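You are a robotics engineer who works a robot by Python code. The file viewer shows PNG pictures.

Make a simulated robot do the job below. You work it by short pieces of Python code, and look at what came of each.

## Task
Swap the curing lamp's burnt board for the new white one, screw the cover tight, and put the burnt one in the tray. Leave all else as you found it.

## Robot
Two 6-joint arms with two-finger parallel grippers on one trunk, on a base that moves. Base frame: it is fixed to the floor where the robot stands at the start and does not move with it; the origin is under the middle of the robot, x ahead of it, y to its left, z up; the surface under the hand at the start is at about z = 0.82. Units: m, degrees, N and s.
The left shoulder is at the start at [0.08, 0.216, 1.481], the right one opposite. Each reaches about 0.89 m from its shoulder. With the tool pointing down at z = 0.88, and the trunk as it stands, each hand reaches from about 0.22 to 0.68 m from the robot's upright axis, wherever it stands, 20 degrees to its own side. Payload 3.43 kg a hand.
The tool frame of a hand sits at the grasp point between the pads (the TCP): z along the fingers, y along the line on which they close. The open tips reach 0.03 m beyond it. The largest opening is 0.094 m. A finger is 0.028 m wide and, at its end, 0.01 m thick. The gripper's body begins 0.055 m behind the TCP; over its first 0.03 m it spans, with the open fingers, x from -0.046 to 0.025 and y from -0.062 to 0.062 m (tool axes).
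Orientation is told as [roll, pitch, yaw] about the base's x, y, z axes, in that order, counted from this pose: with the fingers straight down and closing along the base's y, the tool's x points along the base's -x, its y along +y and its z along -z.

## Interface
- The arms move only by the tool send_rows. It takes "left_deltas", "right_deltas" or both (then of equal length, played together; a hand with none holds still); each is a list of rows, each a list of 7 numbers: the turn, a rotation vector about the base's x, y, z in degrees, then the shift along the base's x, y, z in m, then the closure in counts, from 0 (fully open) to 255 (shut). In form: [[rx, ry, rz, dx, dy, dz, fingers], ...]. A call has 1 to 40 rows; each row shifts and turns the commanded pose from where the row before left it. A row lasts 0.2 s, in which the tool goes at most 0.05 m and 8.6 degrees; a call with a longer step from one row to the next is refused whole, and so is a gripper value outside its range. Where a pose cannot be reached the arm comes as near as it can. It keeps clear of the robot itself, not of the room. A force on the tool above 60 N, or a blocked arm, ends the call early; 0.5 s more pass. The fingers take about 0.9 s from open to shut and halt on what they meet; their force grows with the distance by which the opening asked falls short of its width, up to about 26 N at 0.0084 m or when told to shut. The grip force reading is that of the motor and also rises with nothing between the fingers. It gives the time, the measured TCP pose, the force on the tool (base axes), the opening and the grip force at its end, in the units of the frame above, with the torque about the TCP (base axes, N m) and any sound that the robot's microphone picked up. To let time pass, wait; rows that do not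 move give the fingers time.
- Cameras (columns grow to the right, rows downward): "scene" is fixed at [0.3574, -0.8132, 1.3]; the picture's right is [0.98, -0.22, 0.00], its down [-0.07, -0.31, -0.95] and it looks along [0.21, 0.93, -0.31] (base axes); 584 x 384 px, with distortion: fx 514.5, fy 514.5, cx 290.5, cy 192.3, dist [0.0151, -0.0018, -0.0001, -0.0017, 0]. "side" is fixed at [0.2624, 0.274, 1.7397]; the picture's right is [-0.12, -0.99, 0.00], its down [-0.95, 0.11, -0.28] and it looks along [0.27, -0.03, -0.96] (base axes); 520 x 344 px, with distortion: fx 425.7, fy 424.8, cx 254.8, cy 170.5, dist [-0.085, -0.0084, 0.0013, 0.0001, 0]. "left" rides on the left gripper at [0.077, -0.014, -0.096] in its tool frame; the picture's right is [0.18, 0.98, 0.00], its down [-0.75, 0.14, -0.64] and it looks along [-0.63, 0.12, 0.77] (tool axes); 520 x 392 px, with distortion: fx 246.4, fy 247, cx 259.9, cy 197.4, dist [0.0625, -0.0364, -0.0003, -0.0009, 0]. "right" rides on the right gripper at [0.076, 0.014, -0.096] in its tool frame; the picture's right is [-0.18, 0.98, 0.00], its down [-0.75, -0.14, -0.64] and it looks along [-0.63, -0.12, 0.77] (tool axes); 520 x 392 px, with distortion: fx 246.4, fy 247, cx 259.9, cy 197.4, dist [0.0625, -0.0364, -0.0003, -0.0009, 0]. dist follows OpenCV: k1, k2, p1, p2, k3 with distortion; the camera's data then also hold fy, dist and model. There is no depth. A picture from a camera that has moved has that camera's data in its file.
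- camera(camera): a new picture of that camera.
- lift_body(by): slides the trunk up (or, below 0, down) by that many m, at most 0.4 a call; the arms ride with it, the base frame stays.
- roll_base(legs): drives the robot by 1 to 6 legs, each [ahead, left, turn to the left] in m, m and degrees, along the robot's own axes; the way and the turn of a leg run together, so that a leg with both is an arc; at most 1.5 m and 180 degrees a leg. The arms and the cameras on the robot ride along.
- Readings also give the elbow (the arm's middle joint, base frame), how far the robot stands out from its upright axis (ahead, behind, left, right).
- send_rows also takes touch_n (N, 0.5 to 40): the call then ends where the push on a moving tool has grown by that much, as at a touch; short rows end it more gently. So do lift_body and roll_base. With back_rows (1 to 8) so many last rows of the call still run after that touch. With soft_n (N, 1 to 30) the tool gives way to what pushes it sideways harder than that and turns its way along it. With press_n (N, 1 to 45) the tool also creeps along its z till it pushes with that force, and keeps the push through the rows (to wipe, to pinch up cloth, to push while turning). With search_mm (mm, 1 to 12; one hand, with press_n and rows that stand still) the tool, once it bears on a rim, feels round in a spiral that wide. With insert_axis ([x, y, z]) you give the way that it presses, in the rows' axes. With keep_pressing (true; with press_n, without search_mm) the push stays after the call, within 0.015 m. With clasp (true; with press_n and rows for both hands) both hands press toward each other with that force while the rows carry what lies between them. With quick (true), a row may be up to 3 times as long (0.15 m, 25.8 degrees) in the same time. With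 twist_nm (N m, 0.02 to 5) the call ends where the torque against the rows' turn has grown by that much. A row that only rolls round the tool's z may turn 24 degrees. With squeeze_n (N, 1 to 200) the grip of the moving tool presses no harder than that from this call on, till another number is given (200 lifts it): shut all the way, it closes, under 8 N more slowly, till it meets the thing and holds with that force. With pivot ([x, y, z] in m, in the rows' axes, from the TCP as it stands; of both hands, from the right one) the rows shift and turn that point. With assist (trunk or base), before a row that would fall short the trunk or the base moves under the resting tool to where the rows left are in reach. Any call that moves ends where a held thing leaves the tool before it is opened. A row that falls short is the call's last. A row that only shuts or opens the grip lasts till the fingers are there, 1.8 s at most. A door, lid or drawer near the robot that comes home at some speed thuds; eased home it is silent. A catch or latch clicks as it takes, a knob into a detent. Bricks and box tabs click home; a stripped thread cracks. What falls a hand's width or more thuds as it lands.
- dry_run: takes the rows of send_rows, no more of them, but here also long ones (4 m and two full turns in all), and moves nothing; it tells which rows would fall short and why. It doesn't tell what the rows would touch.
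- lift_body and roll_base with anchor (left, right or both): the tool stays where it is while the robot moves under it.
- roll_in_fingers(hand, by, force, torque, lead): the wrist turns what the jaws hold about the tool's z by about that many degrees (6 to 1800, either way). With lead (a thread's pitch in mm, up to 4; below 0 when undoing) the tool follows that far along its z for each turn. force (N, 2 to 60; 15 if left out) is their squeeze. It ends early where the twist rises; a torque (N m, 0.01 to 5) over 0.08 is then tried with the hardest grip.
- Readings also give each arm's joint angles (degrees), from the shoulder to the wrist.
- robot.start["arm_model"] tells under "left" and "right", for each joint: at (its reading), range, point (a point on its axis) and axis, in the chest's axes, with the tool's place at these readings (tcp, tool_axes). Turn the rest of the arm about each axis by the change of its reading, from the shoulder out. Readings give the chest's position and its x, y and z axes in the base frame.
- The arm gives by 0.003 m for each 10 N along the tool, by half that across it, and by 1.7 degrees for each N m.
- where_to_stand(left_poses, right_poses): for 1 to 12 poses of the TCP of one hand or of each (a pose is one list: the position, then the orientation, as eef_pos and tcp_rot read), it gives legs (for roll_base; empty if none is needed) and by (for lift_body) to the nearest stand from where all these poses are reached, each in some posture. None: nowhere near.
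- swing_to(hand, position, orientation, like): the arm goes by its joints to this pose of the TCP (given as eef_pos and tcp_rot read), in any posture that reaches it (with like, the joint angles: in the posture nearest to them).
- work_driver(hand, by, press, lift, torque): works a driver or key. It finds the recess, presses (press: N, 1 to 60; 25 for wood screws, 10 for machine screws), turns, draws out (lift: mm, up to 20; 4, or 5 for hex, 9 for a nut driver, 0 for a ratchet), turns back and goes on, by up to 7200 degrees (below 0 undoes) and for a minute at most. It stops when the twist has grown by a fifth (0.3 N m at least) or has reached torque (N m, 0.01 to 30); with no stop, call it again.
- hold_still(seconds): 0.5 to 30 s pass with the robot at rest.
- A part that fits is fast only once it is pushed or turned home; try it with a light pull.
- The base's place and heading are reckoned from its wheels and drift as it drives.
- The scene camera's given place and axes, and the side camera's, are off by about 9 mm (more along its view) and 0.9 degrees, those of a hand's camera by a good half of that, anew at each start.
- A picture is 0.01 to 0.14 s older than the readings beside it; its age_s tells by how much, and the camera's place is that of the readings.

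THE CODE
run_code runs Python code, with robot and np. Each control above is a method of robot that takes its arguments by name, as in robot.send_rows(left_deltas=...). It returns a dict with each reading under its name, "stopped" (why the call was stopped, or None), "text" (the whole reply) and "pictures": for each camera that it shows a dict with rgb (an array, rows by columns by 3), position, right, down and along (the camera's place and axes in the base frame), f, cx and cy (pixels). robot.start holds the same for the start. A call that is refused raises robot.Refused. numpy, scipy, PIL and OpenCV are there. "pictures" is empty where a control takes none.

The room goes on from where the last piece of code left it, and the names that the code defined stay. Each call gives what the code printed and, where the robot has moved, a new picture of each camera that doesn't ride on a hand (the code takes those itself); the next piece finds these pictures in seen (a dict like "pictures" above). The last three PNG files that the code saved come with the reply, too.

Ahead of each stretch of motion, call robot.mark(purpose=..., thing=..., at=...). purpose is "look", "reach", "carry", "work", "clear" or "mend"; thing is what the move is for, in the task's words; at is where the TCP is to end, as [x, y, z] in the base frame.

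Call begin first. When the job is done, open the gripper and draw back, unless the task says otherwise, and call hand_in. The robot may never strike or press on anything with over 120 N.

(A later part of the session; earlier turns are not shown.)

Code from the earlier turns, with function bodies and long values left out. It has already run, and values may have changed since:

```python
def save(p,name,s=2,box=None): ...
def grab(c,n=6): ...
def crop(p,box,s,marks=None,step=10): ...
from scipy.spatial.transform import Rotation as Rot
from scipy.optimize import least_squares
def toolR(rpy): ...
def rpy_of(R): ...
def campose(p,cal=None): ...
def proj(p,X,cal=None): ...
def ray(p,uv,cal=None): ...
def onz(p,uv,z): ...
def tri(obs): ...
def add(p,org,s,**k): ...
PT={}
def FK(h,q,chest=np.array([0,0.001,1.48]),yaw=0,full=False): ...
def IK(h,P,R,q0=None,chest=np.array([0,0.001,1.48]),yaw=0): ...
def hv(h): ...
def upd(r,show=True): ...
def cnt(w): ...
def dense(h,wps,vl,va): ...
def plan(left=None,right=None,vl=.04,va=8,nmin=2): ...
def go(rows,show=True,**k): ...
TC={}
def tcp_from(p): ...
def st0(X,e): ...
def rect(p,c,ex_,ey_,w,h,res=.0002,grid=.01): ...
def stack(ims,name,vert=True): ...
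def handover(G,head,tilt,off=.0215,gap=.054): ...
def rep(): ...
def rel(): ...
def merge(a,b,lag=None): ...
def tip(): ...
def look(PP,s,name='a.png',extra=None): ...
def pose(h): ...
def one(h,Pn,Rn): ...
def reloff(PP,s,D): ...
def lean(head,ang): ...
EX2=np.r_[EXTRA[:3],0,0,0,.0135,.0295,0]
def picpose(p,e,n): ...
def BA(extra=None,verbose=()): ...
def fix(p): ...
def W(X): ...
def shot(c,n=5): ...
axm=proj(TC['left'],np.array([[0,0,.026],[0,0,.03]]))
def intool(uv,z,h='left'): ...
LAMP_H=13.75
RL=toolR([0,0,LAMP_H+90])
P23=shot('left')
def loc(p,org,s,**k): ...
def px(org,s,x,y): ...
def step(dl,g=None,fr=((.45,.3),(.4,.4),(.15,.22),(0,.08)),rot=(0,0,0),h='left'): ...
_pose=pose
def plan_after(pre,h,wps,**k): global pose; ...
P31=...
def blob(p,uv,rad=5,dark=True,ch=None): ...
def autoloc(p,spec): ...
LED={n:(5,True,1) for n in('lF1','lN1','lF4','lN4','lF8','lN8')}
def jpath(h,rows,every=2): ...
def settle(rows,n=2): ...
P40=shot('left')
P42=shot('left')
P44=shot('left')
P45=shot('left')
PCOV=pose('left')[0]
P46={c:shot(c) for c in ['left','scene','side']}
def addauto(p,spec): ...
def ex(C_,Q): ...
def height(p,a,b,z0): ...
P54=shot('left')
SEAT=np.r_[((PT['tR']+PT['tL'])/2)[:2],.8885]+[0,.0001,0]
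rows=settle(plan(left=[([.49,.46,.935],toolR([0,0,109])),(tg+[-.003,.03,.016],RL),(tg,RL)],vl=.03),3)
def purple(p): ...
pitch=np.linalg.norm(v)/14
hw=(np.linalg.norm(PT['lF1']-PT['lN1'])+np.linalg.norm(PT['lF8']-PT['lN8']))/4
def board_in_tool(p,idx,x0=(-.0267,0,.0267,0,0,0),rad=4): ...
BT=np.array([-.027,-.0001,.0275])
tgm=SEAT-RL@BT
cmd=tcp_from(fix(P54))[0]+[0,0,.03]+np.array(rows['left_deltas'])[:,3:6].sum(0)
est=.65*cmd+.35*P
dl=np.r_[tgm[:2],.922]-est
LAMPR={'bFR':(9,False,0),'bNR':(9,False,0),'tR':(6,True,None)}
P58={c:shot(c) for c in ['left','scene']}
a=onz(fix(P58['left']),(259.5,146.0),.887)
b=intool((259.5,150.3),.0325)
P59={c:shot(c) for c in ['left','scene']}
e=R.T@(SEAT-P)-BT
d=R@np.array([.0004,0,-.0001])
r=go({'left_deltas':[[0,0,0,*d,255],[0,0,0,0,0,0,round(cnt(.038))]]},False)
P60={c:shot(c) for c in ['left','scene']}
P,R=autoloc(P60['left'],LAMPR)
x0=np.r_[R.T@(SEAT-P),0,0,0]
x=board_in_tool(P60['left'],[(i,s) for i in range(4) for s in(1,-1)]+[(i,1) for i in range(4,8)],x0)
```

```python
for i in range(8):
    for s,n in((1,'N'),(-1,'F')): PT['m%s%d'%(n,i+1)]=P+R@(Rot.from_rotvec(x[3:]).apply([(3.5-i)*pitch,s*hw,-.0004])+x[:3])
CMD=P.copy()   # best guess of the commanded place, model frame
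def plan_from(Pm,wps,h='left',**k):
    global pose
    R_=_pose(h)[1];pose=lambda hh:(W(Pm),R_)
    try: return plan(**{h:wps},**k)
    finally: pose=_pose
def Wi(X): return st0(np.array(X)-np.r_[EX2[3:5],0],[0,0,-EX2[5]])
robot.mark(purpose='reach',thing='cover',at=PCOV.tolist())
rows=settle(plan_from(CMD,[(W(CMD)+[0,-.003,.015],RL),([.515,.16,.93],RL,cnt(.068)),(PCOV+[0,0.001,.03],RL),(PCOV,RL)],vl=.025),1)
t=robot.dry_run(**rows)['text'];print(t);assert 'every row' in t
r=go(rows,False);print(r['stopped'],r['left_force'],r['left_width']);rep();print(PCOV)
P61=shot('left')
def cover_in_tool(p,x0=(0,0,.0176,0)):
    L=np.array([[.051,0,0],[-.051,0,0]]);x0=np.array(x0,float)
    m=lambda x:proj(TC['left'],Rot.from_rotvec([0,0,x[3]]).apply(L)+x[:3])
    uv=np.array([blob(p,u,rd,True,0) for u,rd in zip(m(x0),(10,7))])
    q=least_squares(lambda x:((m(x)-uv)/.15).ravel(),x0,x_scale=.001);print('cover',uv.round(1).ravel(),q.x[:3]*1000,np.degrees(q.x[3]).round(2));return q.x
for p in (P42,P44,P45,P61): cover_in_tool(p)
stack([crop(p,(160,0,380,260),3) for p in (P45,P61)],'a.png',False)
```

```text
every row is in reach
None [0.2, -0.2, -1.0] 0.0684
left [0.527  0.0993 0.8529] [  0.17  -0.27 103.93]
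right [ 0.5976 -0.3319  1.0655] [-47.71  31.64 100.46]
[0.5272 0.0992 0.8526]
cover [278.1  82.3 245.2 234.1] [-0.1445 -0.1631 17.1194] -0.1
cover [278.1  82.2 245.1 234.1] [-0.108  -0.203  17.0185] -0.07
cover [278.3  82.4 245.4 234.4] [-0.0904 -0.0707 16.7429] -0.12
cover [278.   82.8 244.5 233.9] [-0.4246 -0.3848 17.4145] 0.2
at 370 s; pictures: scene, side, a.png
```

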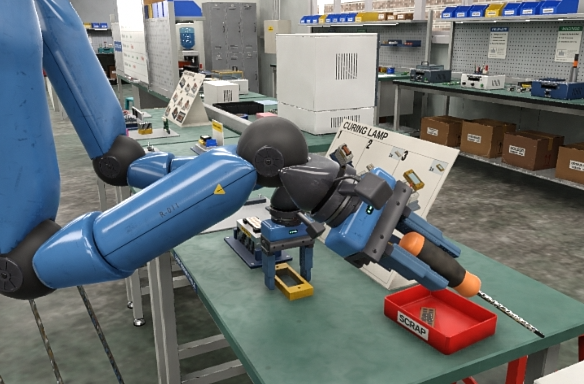

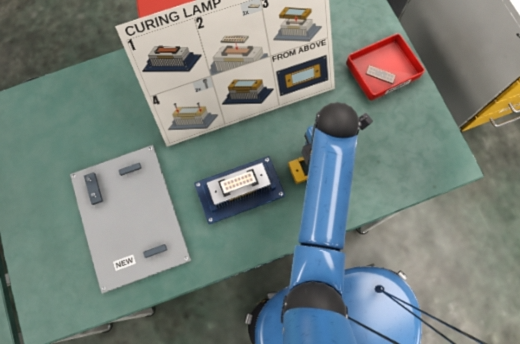

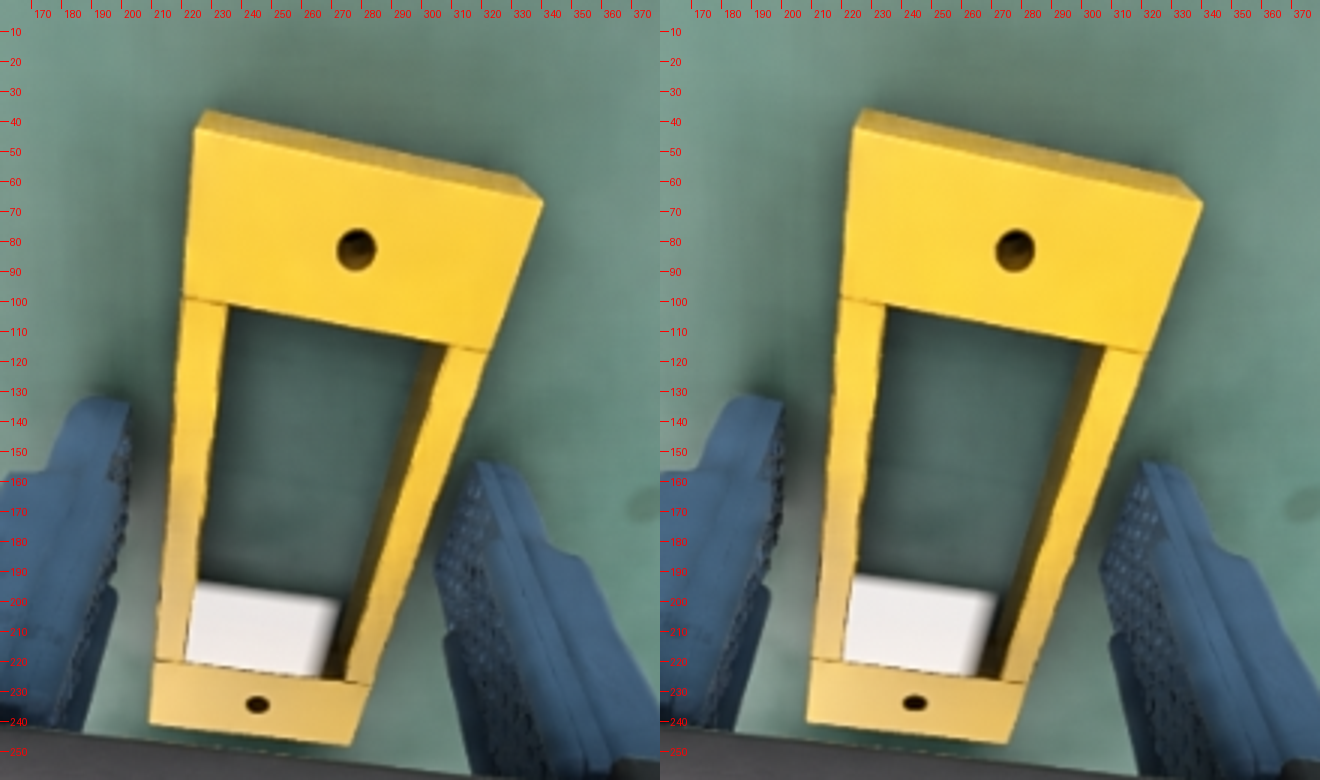

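```python
r=go({'left_deltas':[[0,0,0,0,0,0,255]]},False,squeeze_n=18);print(r['stopped'],r['left_force'],r['left_width'])
assert .045<r['left_width']<.052
CS=np.r_[SEAT[:2],.8935];tg=W(CS)+[0,0,.0174+.015];CMD=Wi(PCOV)
robot.mark(purpose='carry',thing='cover',at=[*tg[:2],.911])
rows=settle(plan_from(CMD,[(PCOV+[0,0,.02],RL),(PCOV+[-.002,.012,.068],RL),([.505,.2,.942],RL),(tg+[.004,-.018,.01],RL),(tg,RL)],vl=.025),2)
t=robot.dry_run(**rows)['text'];print(t);assert 'every row' in t
r=go(rows,False);print(r['stopped'],r['left_force'],r['left_width']);CMD=Wi(tg)
def lamploc(p,n=3,extra={}):
    k={}
    q=purple(p)
    for i in range(1,n+1):
        for s in 'NF': nm='m%s%d'%(s,i);k[nm]=blob(q,proj(fix(p),PT[nm]),5,False,0)+.5
    for nm,(rad,dark,ch) in extra.items(): k[nm]=blob(p,proj(fix(p),PT[nm]),rad,dark,ch)+.5
    return loc(p,(0,0),1,**k)
P62={c:shot(c) for c in ['left','scene']};xc=cover_in_tool(P62['left']);P,R=lamploc(P62['left'],5);print(R.T@(CS-P)-xc[:3],'cmd',CMD)
crop(P62['left'],(180,0,370,255),5,marks=proj(fix(P62['left']),np.array([PT[k] for k in('aFR','aNR','bNR','tL','mN1','mF1','mN5','mF5')]))).save('a.png')
```

```text
None [0.2, -0.2, -0.4] 0.0497
every row is in reach
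None [-0.4, 0.0, -1.8] 0.0497
cover [278.4  82.4 244.9 233.9] [-0.19   -0.2004 17.2393] 0.15
loc [0.4892 0.2783 0.9278] [  0.31  -0.04 103.4 ] nz [ 0.1 -0.1 -0.3] res [-0.   0.  -0.1  0.1 -0.  -0.   0.   0.1  0.1 -0.1 -0.  -0.2  0.   0.1  0.   0.1  0.1 -0.1 -0.   0. ]
[-0.0012 -0.0013  0.017 ] cmd [0.4902 0.2801 0.9259]
at 375 s; pictures: scene, side, a.png
```

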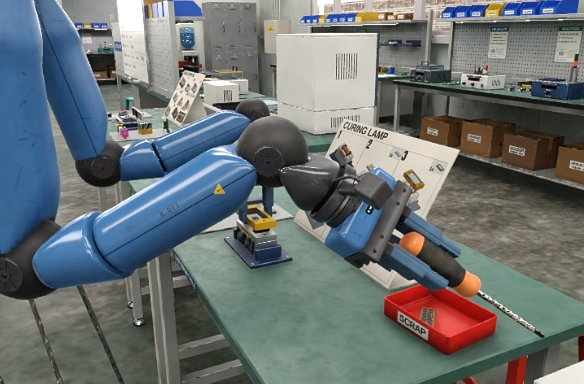

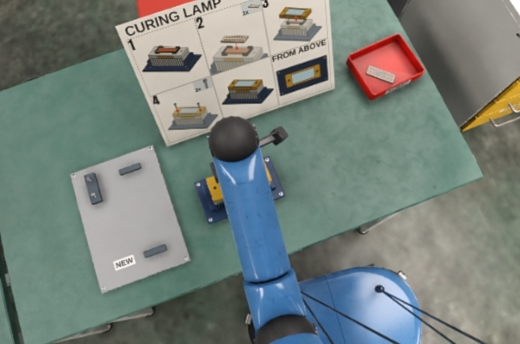

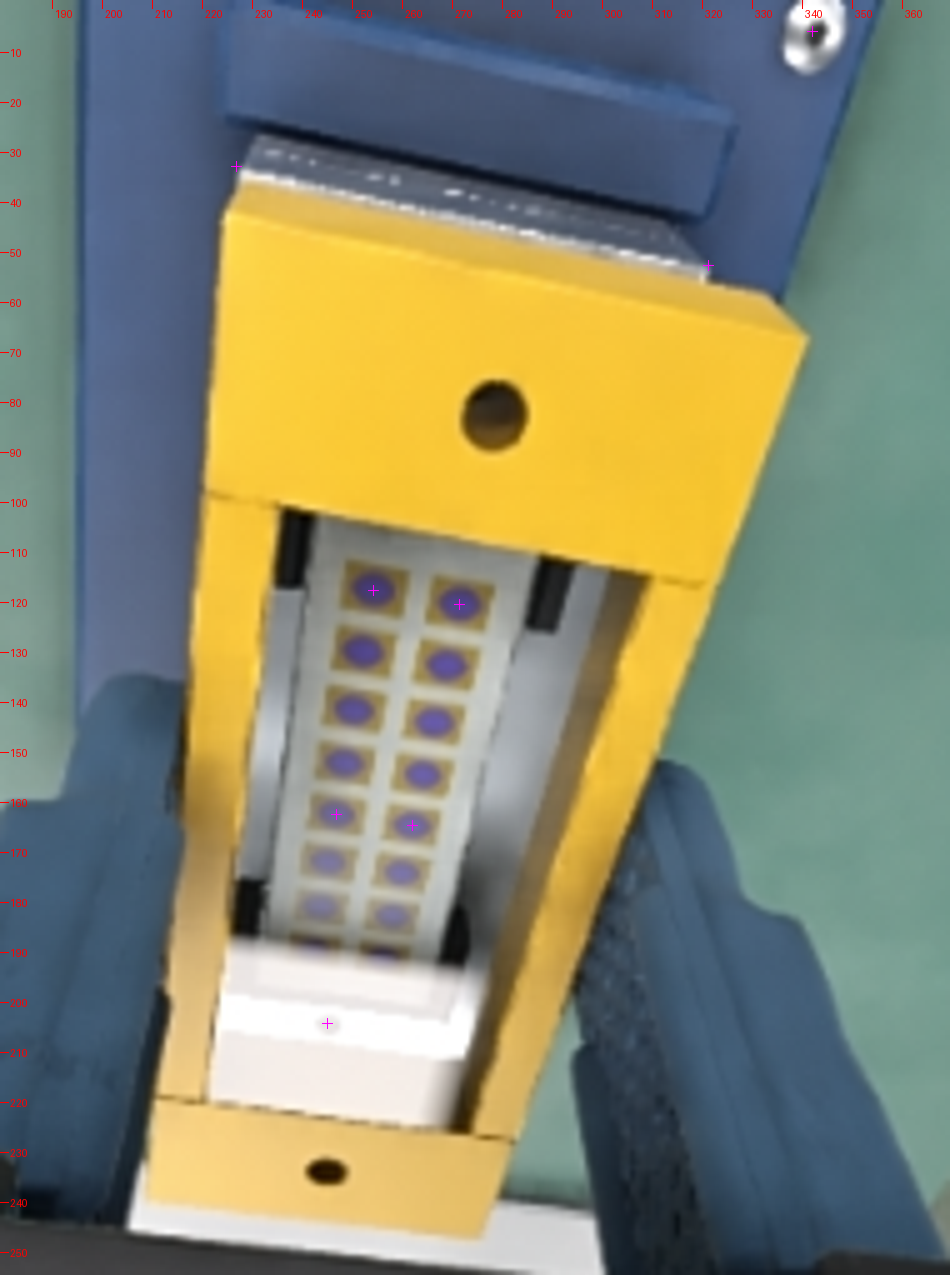

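```python
tgm=CS-RL@xc[:3];est=.6*CMD+.4*P
dl=np.r_[tgm[:2],.9222]-est;print(tgm,dl)
r=go(settle(step(dl,rot=(0,0,.1),fr=((.5,.35),(.4,.4),(.1,.25))),1),False);CMD=est+dl
P63=shot('left');P,R=lamploc(P63,5);e=R.T@(CS-P)-xc[:3];print(e)
crop(P63,(180,0,370,255),5,marks=proj(fix(P63),np.array([PT[k] for k in('aFR','aNR','bNR','tL','mN1','mF1','mN5','mF5')]))).save('a.png')
```

```text
[0.49   0.2798 0.9107] [ 0.0002  0.0005 -0.0044]
loc [0.4896 0.2798 0.9227] [  0.3   -0.08 103.46] nz [-1.   0.2 -0.4] res [-0.   0.1 -0.   0.2  0.   0.   0.1  0.   0.  -0.2 -0.  -0.1 -0.   0.   0.   0.1  0.  -0.1  0.  -0.1]
[ 0.0001 -0.0006  0.012 ]
at 376 s; pictures: scene, side, a.png
```

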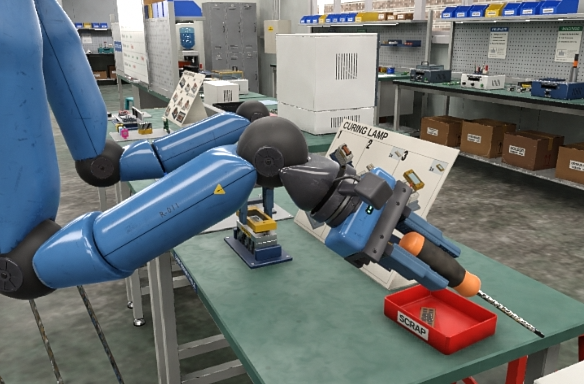

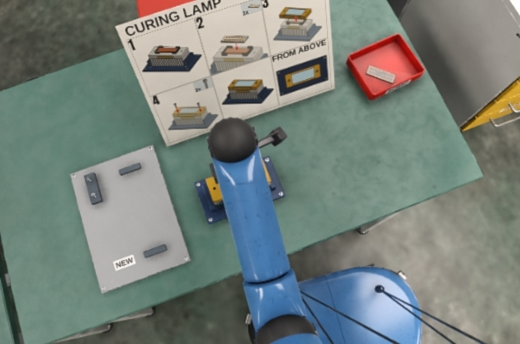

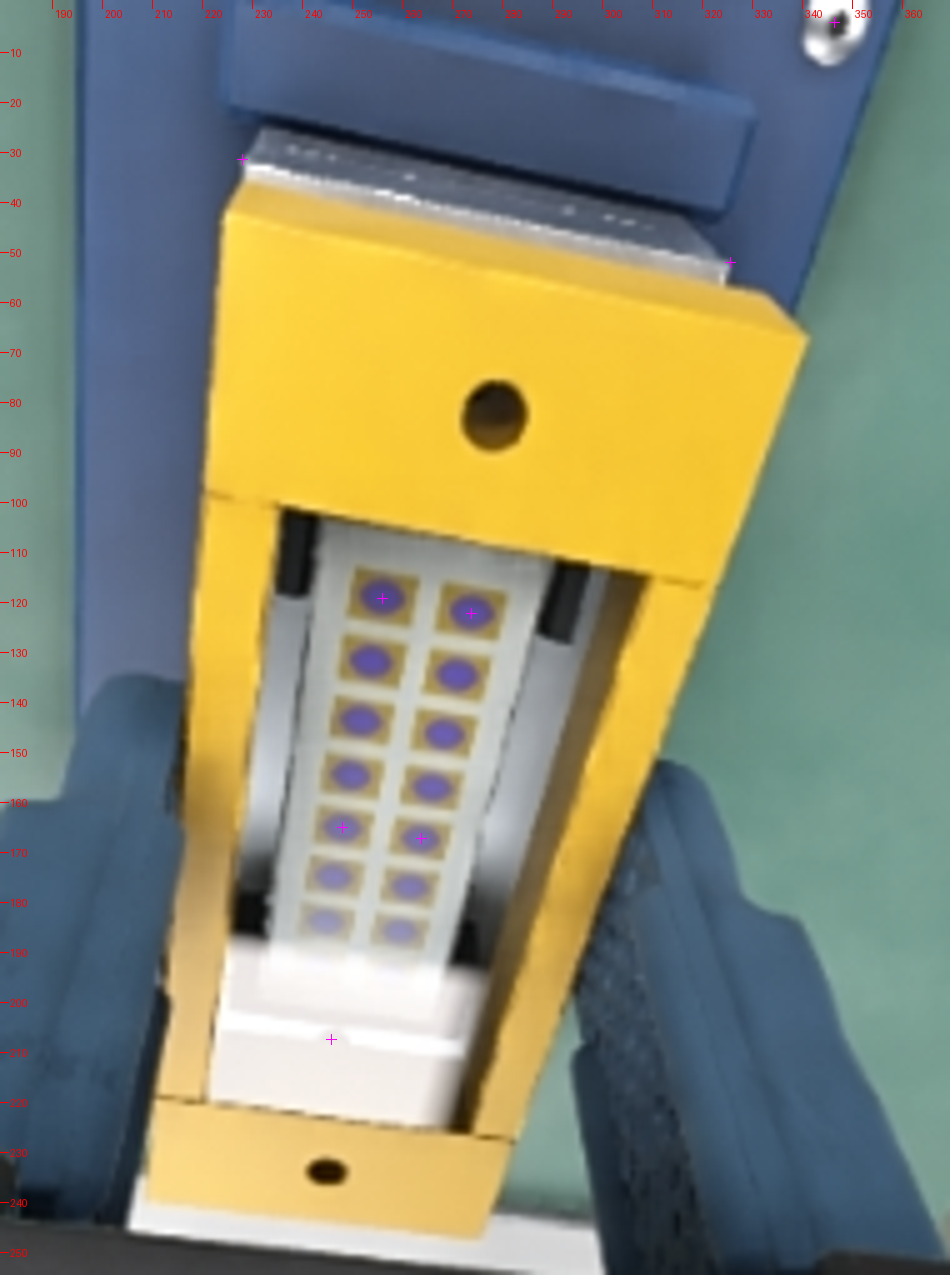

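```python
d=R@np.array([-.0001,-.0004,0])
r=go({'left_deltas':[[0,0,.3,d[0],d[1],-.0008,255]]+[[0,0,0,0,0,-z,255] for z in [.0008]*3+[.0013]*5+[.0008]*7]},False,touch_n=3.5);print(r['stopped'],r['left_force'],r['left_torque'],r['left_width'])
P64={c:shot(c) for c in ['left','scene']};xc=cover_in_tool(P64['left']);P,R=lamploc(P64['left'],5);e=R.T@(CS-P)-xc[:3];print(e)
stack([crop(p,(180,0,370,255),4) for p in (P23,P64['left'])],'a.png',False)
crop(P64['scene'],(225,195,290,250),14).save('b.png')
```

```text
stopped in row 15 (left hand): the force on the tool changed by as much as was asked; the commanded pose now lies on the row's line, as far along as the tool got [-0.4, -0.4, -2.8] [0.04, 0.01, 0.01] 0.0497
cover [278.4  82.5 244.9 234. ] [-0.2348 -0.1734 17.2612] 0.12
loc [0.4908 0.2795 0.9108] [  0.4   -0.1  103.93] nz [-0.5 -0.5  0.1] res [ 0.1  0.  -0.   0.   0.  -0.  -0.1  0.   0.1 -0.1  0.  -0.1  0.   0.1 -0.1  0.1 -0.1 -0.1  0.   0.1]
[-0.0004  0.0005  0.    ]
at 379 s; pictures: scene, side, a.png, b.png
```

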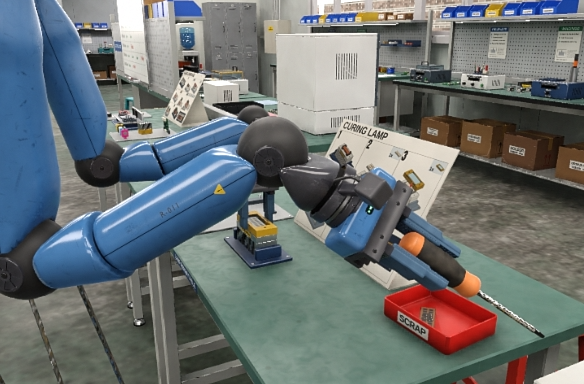

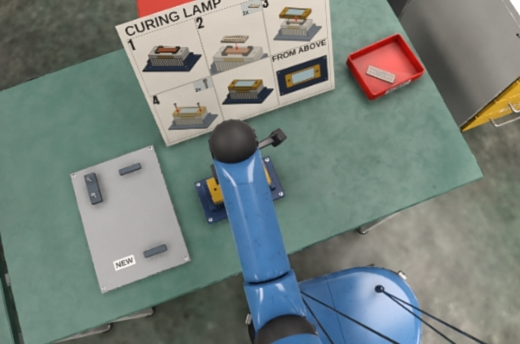

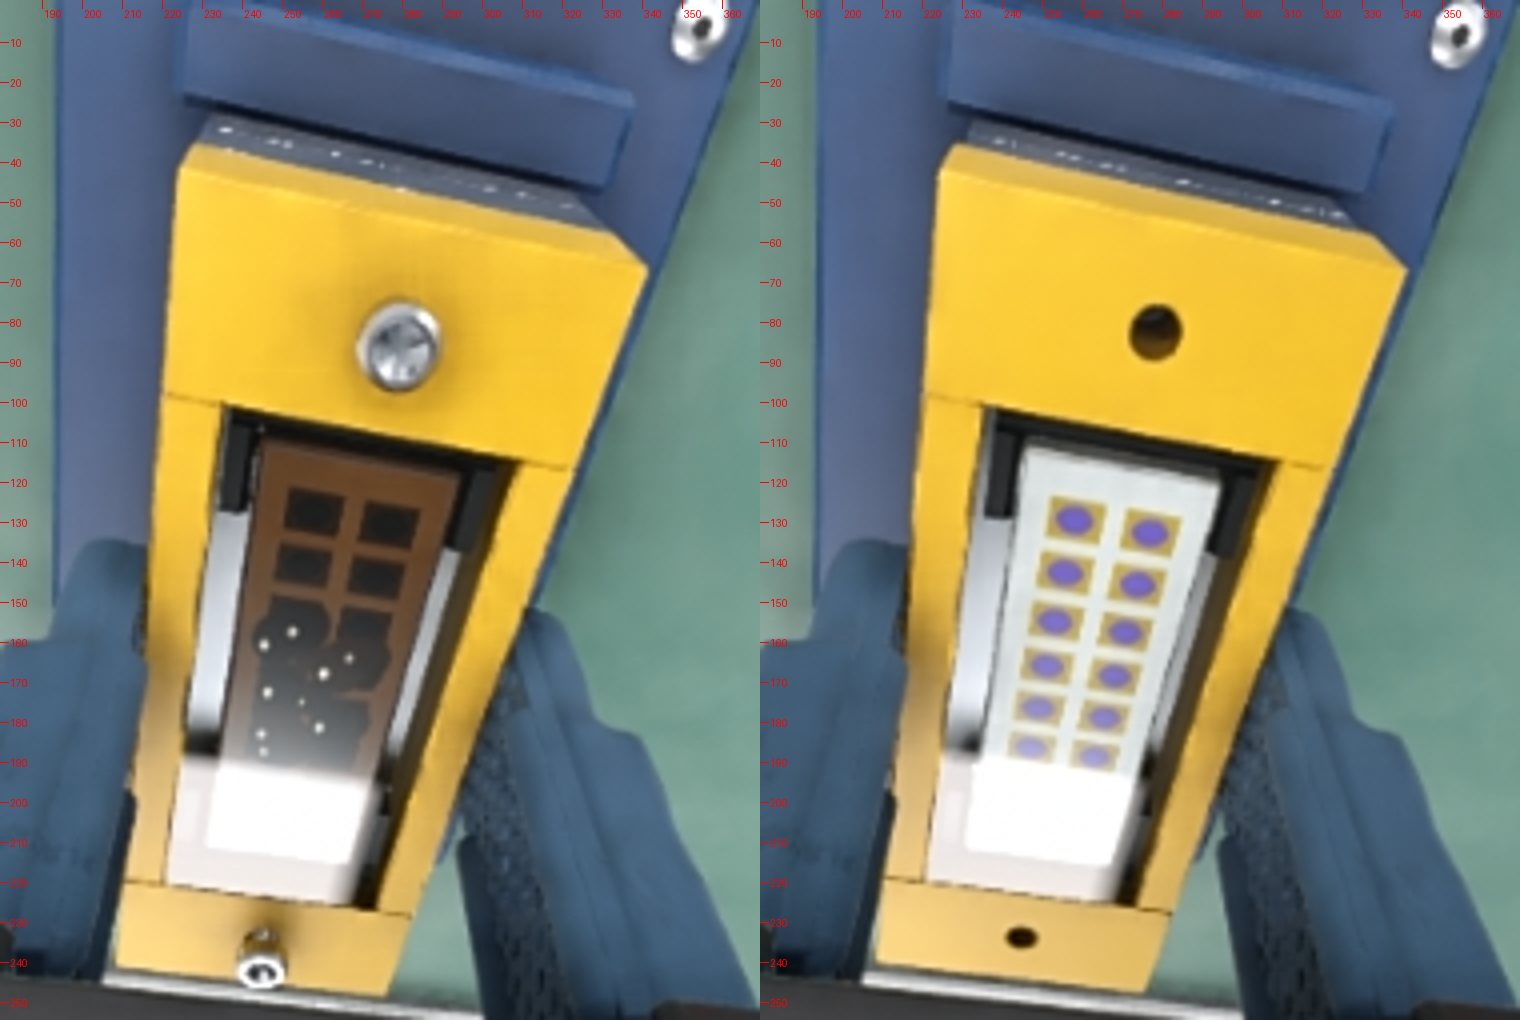

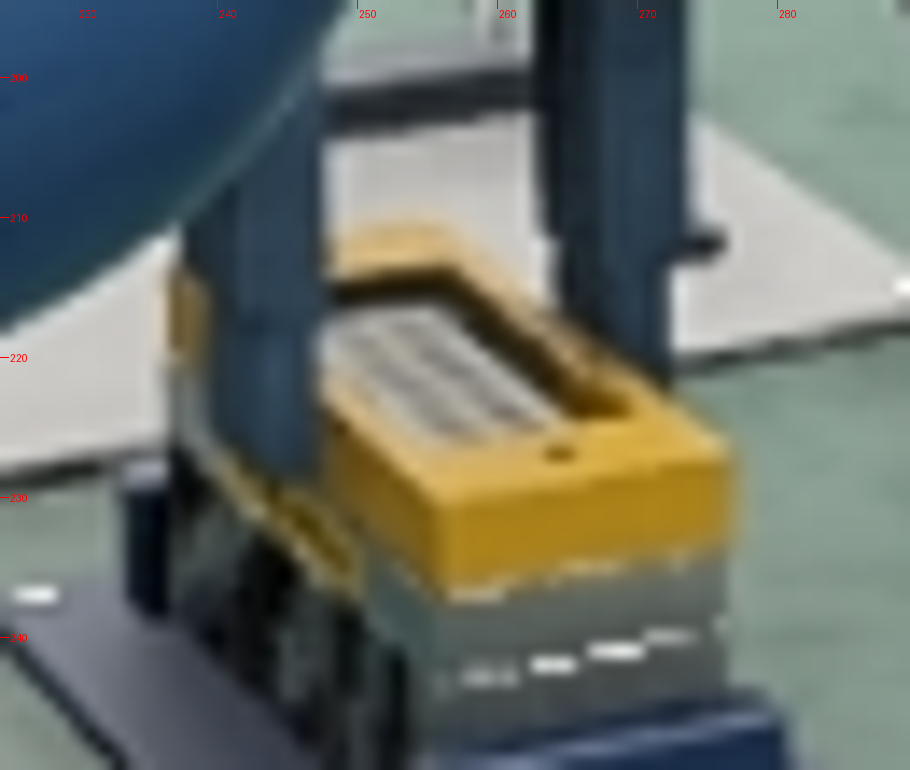

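```python
d=R@np.array([-.0006,.0004,0])
r=go({'left_deltas':[[0,0,0,d[0],d[1],-.0002,255],[0,0,0,0,0,0,255]]},False);print(r['left_force'])
P65=shot('left');xc=cover_in_tool(P65);P,R=lamploc(P65,5);e=R.T@(CS-P)-xc[:3];print(e)
ims=[P65]
if np.abs(e).max()<.00045:
    robot.mark(purpose='clear',thing='cover',at=[.49,.28,.94])
    r=go({'left_deltas':[[0,0,0,0,0,0,round(cnt(.064))]]},False)
    P66=shot('left');xc=cover_in_tool(P66);P,R=lamploc(P66,5);e=R.T@(CS-P)-xc[:3];print('released',e);ims.append(P66)
stack([crop(p,(180,0,370,255),4) for p in ims],'a.png',False)
```

```text
[0.3, -0.1, 0.6]
cover [278.4  82.5 244.9 234. ] [-0.2324 -0.2038 17.2484] 0.15
loc [0.4905 0.2796 0.9108] [  0.28  -0.18 103.91] nz [-1.4  0.5  0.5] res [ 0.   0.   0.   0.1 -0.  -0.  -0.   0.   0.  -0.1  0.  -0.1  0.   0.2 -0.1  0.   0.  -0.1  0.   0. ]
[-0.0002  0.0003  0.0001]
cover [278.3  82.2 244.9 234.4] [ 0.0218 -0.2844 16.6692] 0.07
loc [0.4899 0.28   0.9105] [  0.2    0.08 103.82] nz [ 0.  -0.7 -0.4] res [ 0.   0.  -0.   0.1  0.   0.  -0.  -0.   0.  -0.2  0.  -0.1  0.   0.1 -0.1  0.  -0.  -0.   0.1  0. ]
released [-0.0001 -0.0001  0.0003]
at 381 s; pictures: scene, side, a.png
```

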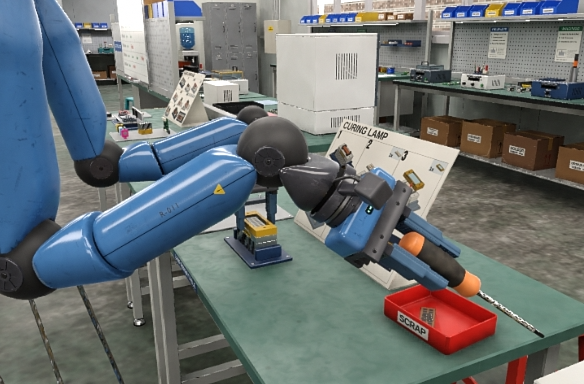

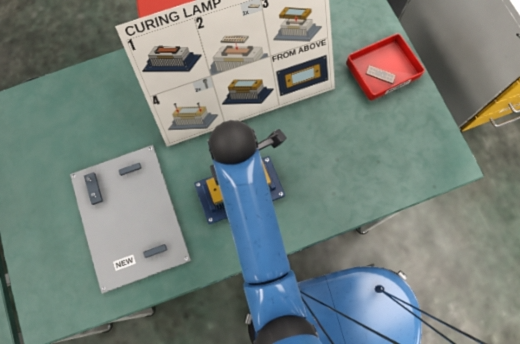

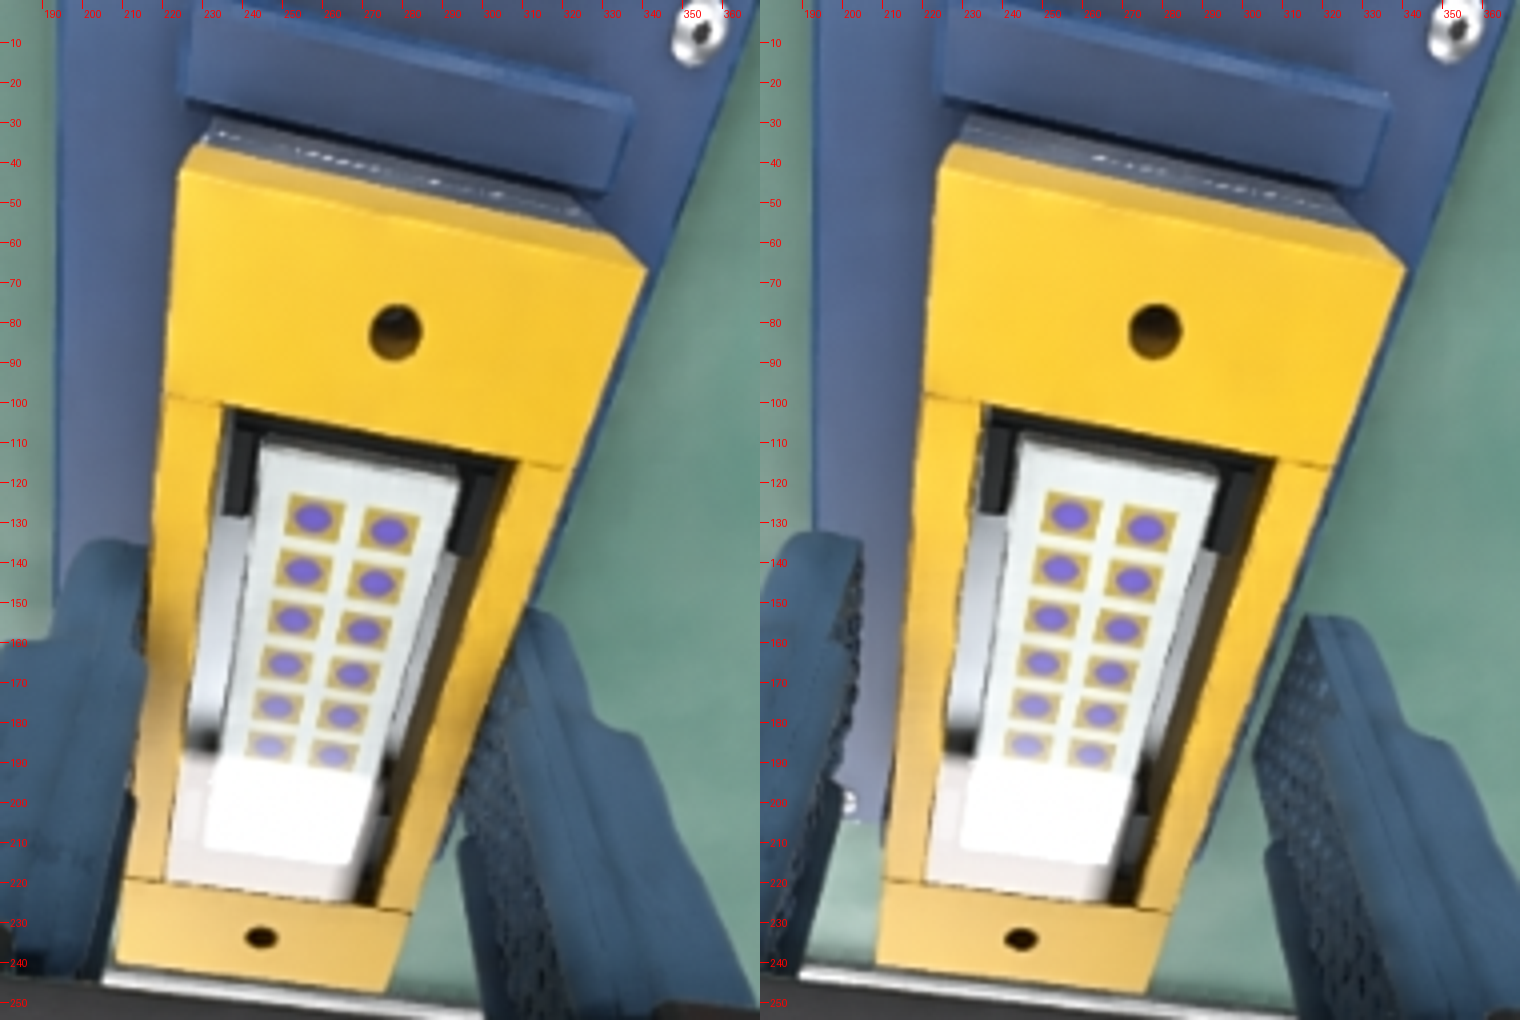

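```python
PT['qR']=P+R@(xc[:3]+Rot.from_rotvec([0,0,xc[3]]).apply([.051,0,0]));PT['qL']=P+R@(xc[:3]+Rot.from_rotvec([0,0,xc[3]]).apply([-.051,0,0]));print(PT['qR'],PT['qL'],PT['tR'],PT['tL'])
CMD=P.copy()
autoloc(P40,{k:LED[k] for k in('lF1','lN1','lF4','lN4')})
HN=onz(fix(P40),px((170,60),6,527,641),.8491);HF=onz(fix(P40),px((170,60),6,124,586),.8491);print(HN-PT['hN'],HF-PT['hF'])
g=round(cnt(.019));tg=W(np.r_[HN[:2],.888])
robot.mark(purpose='reach',thing='cover screw',at=[*tg[:2],.8756])
rows=settle(plan_from(CMD,[(W(CMD)+[0,0,.022],RL),([.494,.36,.943],RL,cnt(.055)),([.505,.53,.925],RL,g),(tg+[0,-.005,.012],RL),(tg,RL)],vl=.03),2)
t=robot.dry_run(**rows)['text'];print(t);assert 'every row' in t
r=go(rows,False);print(r['stopped'],r['left_width']);CMD=Wi(tg);rep()
P67=shot('left')
crop(P67,(140,100,310,190),9,marks=proj(fix(P67),np.array([HN,HF,PT['pFL'],PT['hN'],PT['hF']]))).save('a.png')
crop(P31['left'],(190,100,360,190),9).save('b.png')
```

```text
[0.5023 0.2304 0.8939] [0.478  0.3295 0.8937] [0.5023 0.2304 0.8778] [0.4781 0.3295 0.8778]
loc [0.5092 0.5992 0.8755] [  0.18  -0.18 103.81] nz [-0.   0.   0.2] res [-0.  -0.  -0.  -0.   0.   0.   0.1  0. ]
[ 0.0001 -0.      0.0113] [-0.0002  0.0006  0.0112]
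every row is in reach
None 0.0198
left [0.5088 0.5992 0.889 ] [  0.09   0.15 103.87]
right [ 0.5976 -0.3317  1.0655] [-47.71  31.64 100.51]
at 384 s; pictures: scene, side, a.png, b.png
```

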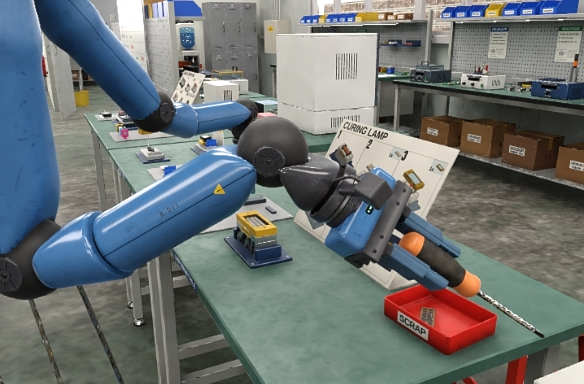

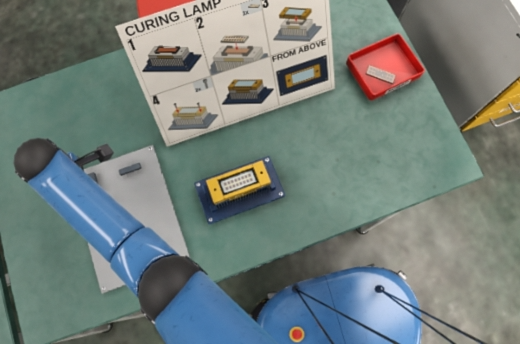

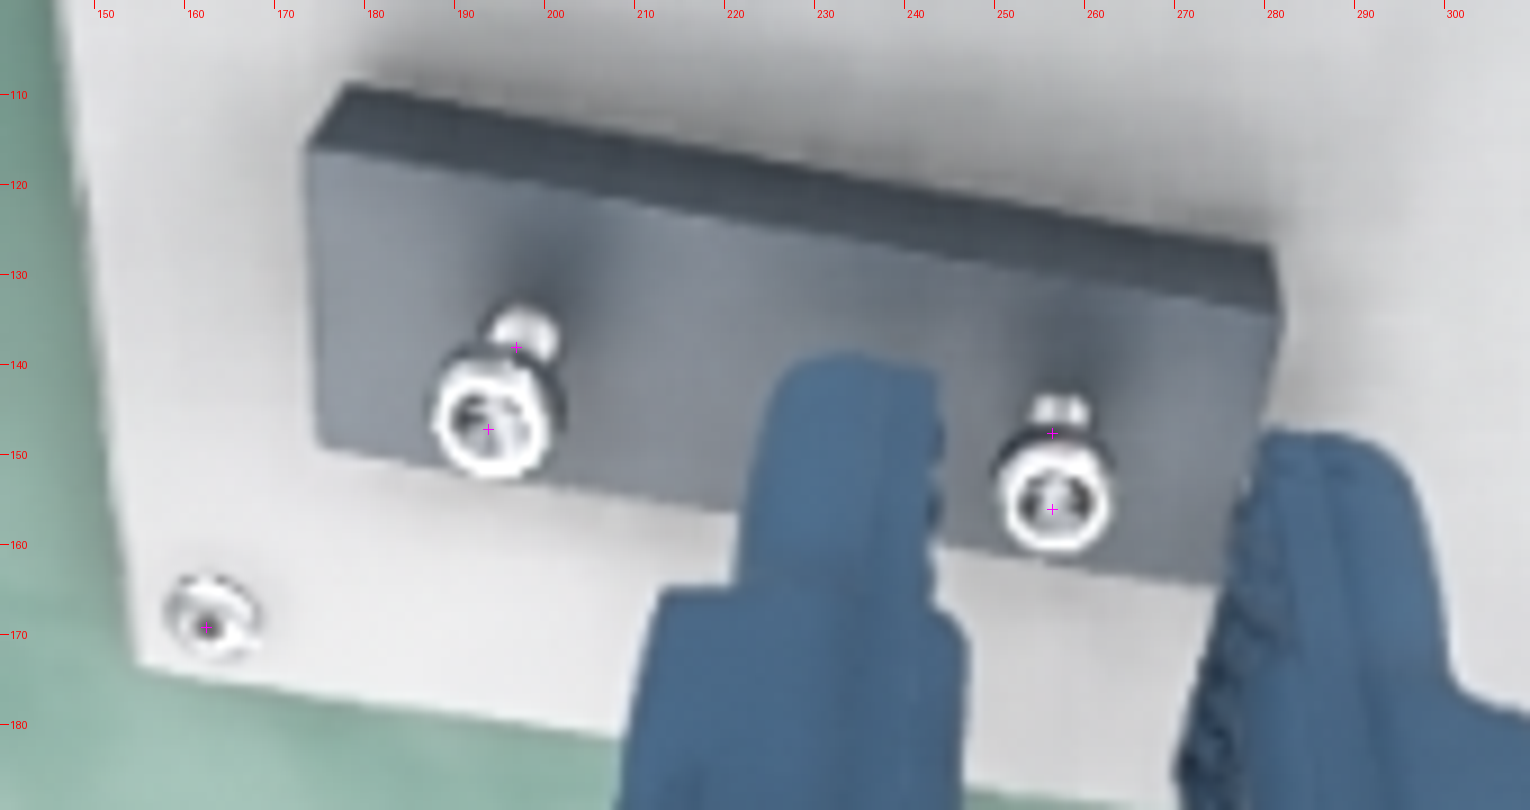

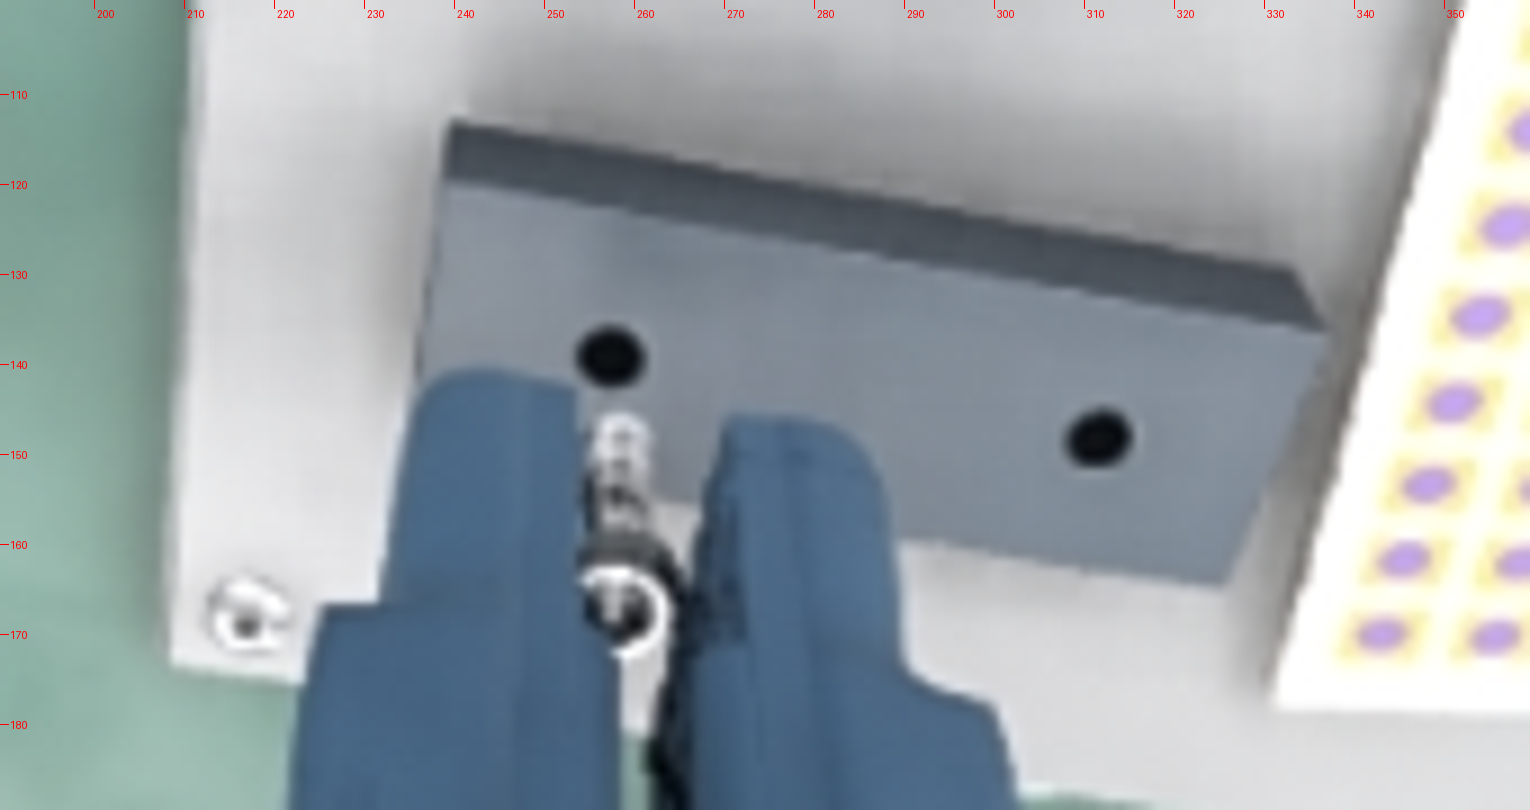

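```python
PT['HN']=HN;PT['HF']=HF
P,R=loc(P67,(140,100),9,HN=(1055,502),HF=(490,421),pFL=(212,622))
for n,xy,z in(('k1',(306,146),.838),('k2',(1284,316),.838),('k3',(318,446),.838),('k4',(345,84),.826),('k5',(1270,246),.826)): PT[n]=onz(fix(P67),px((140,100),9,*xy),z)
est=.6*CMD+.4*P;dl=np.r_[HN[:2],.8755]-est;print(dl)
r=go(settle(step(dl),1),False);CMD=est+dl
P68=shot('left');crop(P68,(140,105,310,195),9,marks=np.r_[axm[:1],proj(fix(P68),np.array([HF,PT['pFL']]))]).save('a.png');rep()
```

```text
loc [0.509  0.5989 0.8892] [  0.16   0.18 103.72] nz [-0.   0.3  0.5] res [-0.  -0.   0.2  0.1 -0.3 -0.1]
[ 0.0003  0.0001 -0.013 ]
left [0.5092 0.5996 0.8751] [  0.1    0.12 103.92]
right [ 0.5975 -0.3317  1.0656] [-47.71  31.64 100.46]
at 385 s; pictures: scene, side, a.png
```

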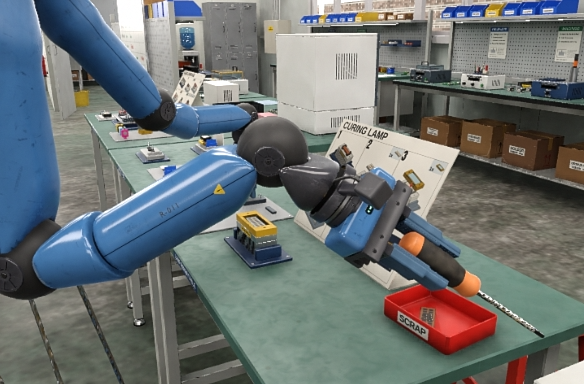

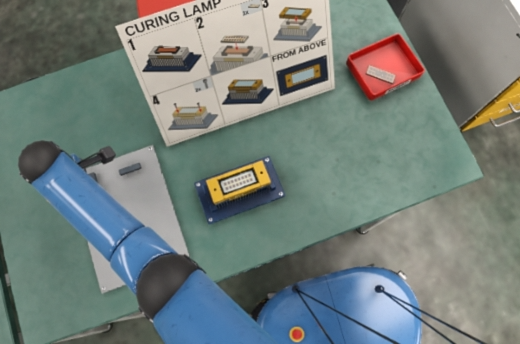

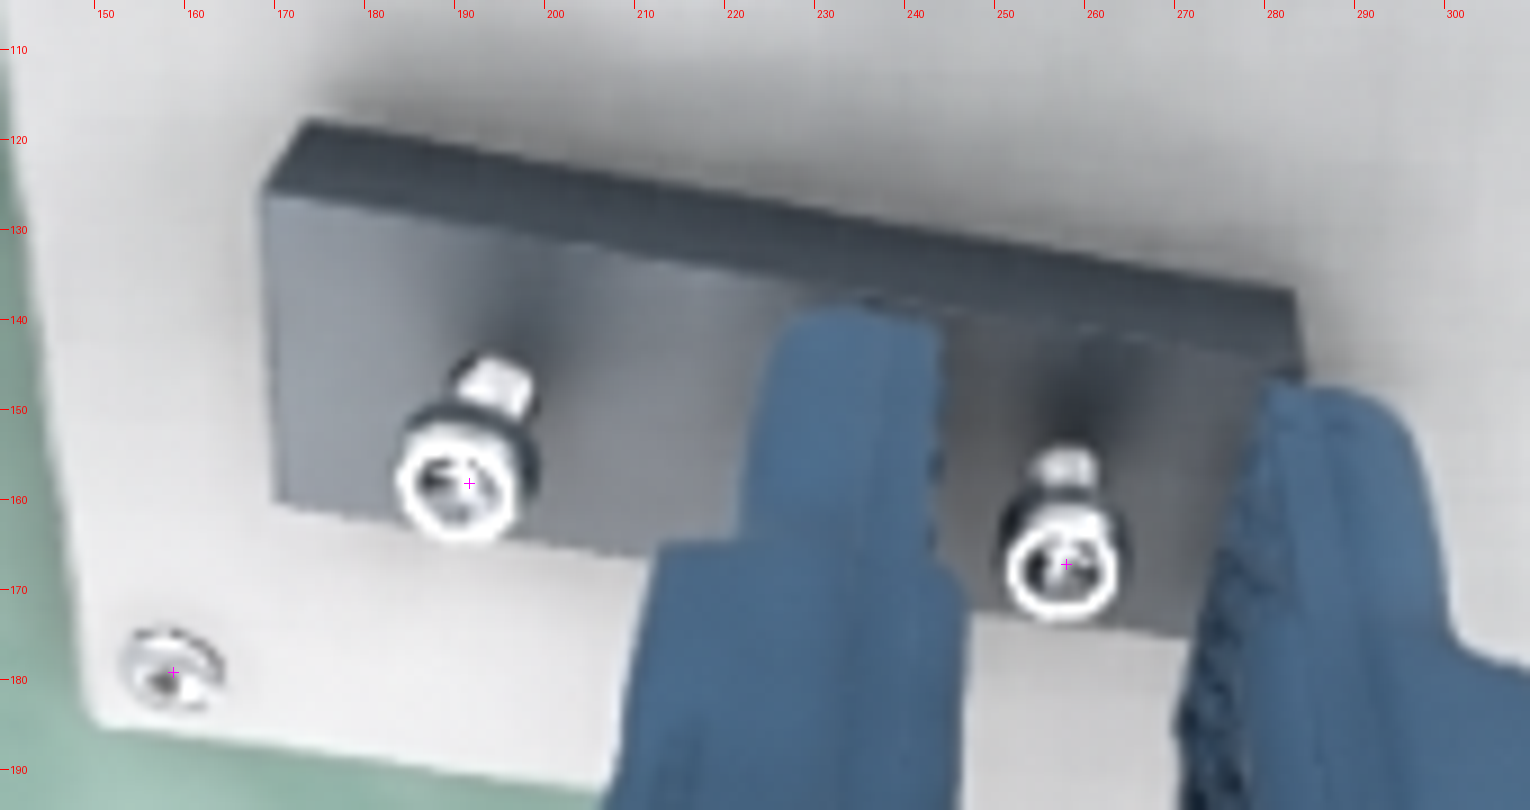

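```python
P,R=loc(P68,(140,105),9,HN=(1061,569),HF=(457,488),pFL=(171,673),k1=(261,187),k3=(274,501),k4=(305,117),k5=(1296,290));CMD=(CMD+P)/2
r=go({'left_deltas':[[0,0,0,0,0,0,255]]},False,squeeze_n=17);print(r['stopped'],r['left_force'],r['left_width'],r['left_gripper_force'])
assert .006<r['left_width']<.0095
P69=shot('left',3)
tg=W(np.r_[PT['qR'][:2],.949])
robot.mark(purpose='carry',thing='cover screw',at=[*tg[:2],.926])
up=[[0,0,0,0,0,z,255] for z in(.002,.003,.004,.005,.006)]
rows=plan_from(CMD+[0,0,.02],[([.518,.53,.945],RL),([.535,.38,.962],RL),([.522,.26,.957],RL),(tg,RL)],vl=.03)
rows=settle({'left_deltas':up+rows['left_deltas']},2)
t=robot.dry_run(**rows)['text'];print(t);assert 'every row' in t
r=go(rows,False);print(r['stopped'],r['left_width'],r['left_joint angles']);CMD=Wi(tg);rep()
P70={c:shot(c) for c in ['left','scene']}
BR={'bFR':(8,False,0),'bNR':(8,False,0)}
P,R=autoloc(P70['left'],BR);e=R.T@(PT['qR']-P);print(e,CMD-P)
crop(P70['left'],(195,45,325,195),8,marks=proj(TC['left'],np.array([[0,0,.049],[0,0,.026],e]))).save('a.png')
stack([crop(P69,(235,125,285,185),12),crop(P70['left'],(235,125,285,185),12),crop(P70['scene'],(248,200,284,236),20)],'b.png',False)
```

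```text
loc [0.5096 0.5989 0.8749] [  0.06   0.13 103.86] nz [-0.6 -0.3 -0.3] res [ 0.3 -0.1  0.3 -0.3 -0.6  0.1 -0.1  0.3  0.3 -0.   0.   0.1 -0.3 -0.2]
None [0.1, 0.4, 1.1] 0.0082 17.4
every row is in reach
None 0.0082 [-6.5, 8.2, 0.0, 105.2, 0.0, -113.3, 102.0]
left [0.503  0.2322 0.9487] [ -0.03  -0.04 103.48]
right [ 0.5977 -0.3317  1.0655] [-47.71  31.64 100.51]
loc [0.5025 0.2318 0.9496] [  0.05  -0.11 103.45] nz [-0.3  0.7  0.5] res [-0.1 -0.1  0.1  0.2]
[0.0013 0.0005 0.0557] [-0.0003 -0.0013 -0.0006]
at 391 s; pictures: scene, side, a.png, b.png
```

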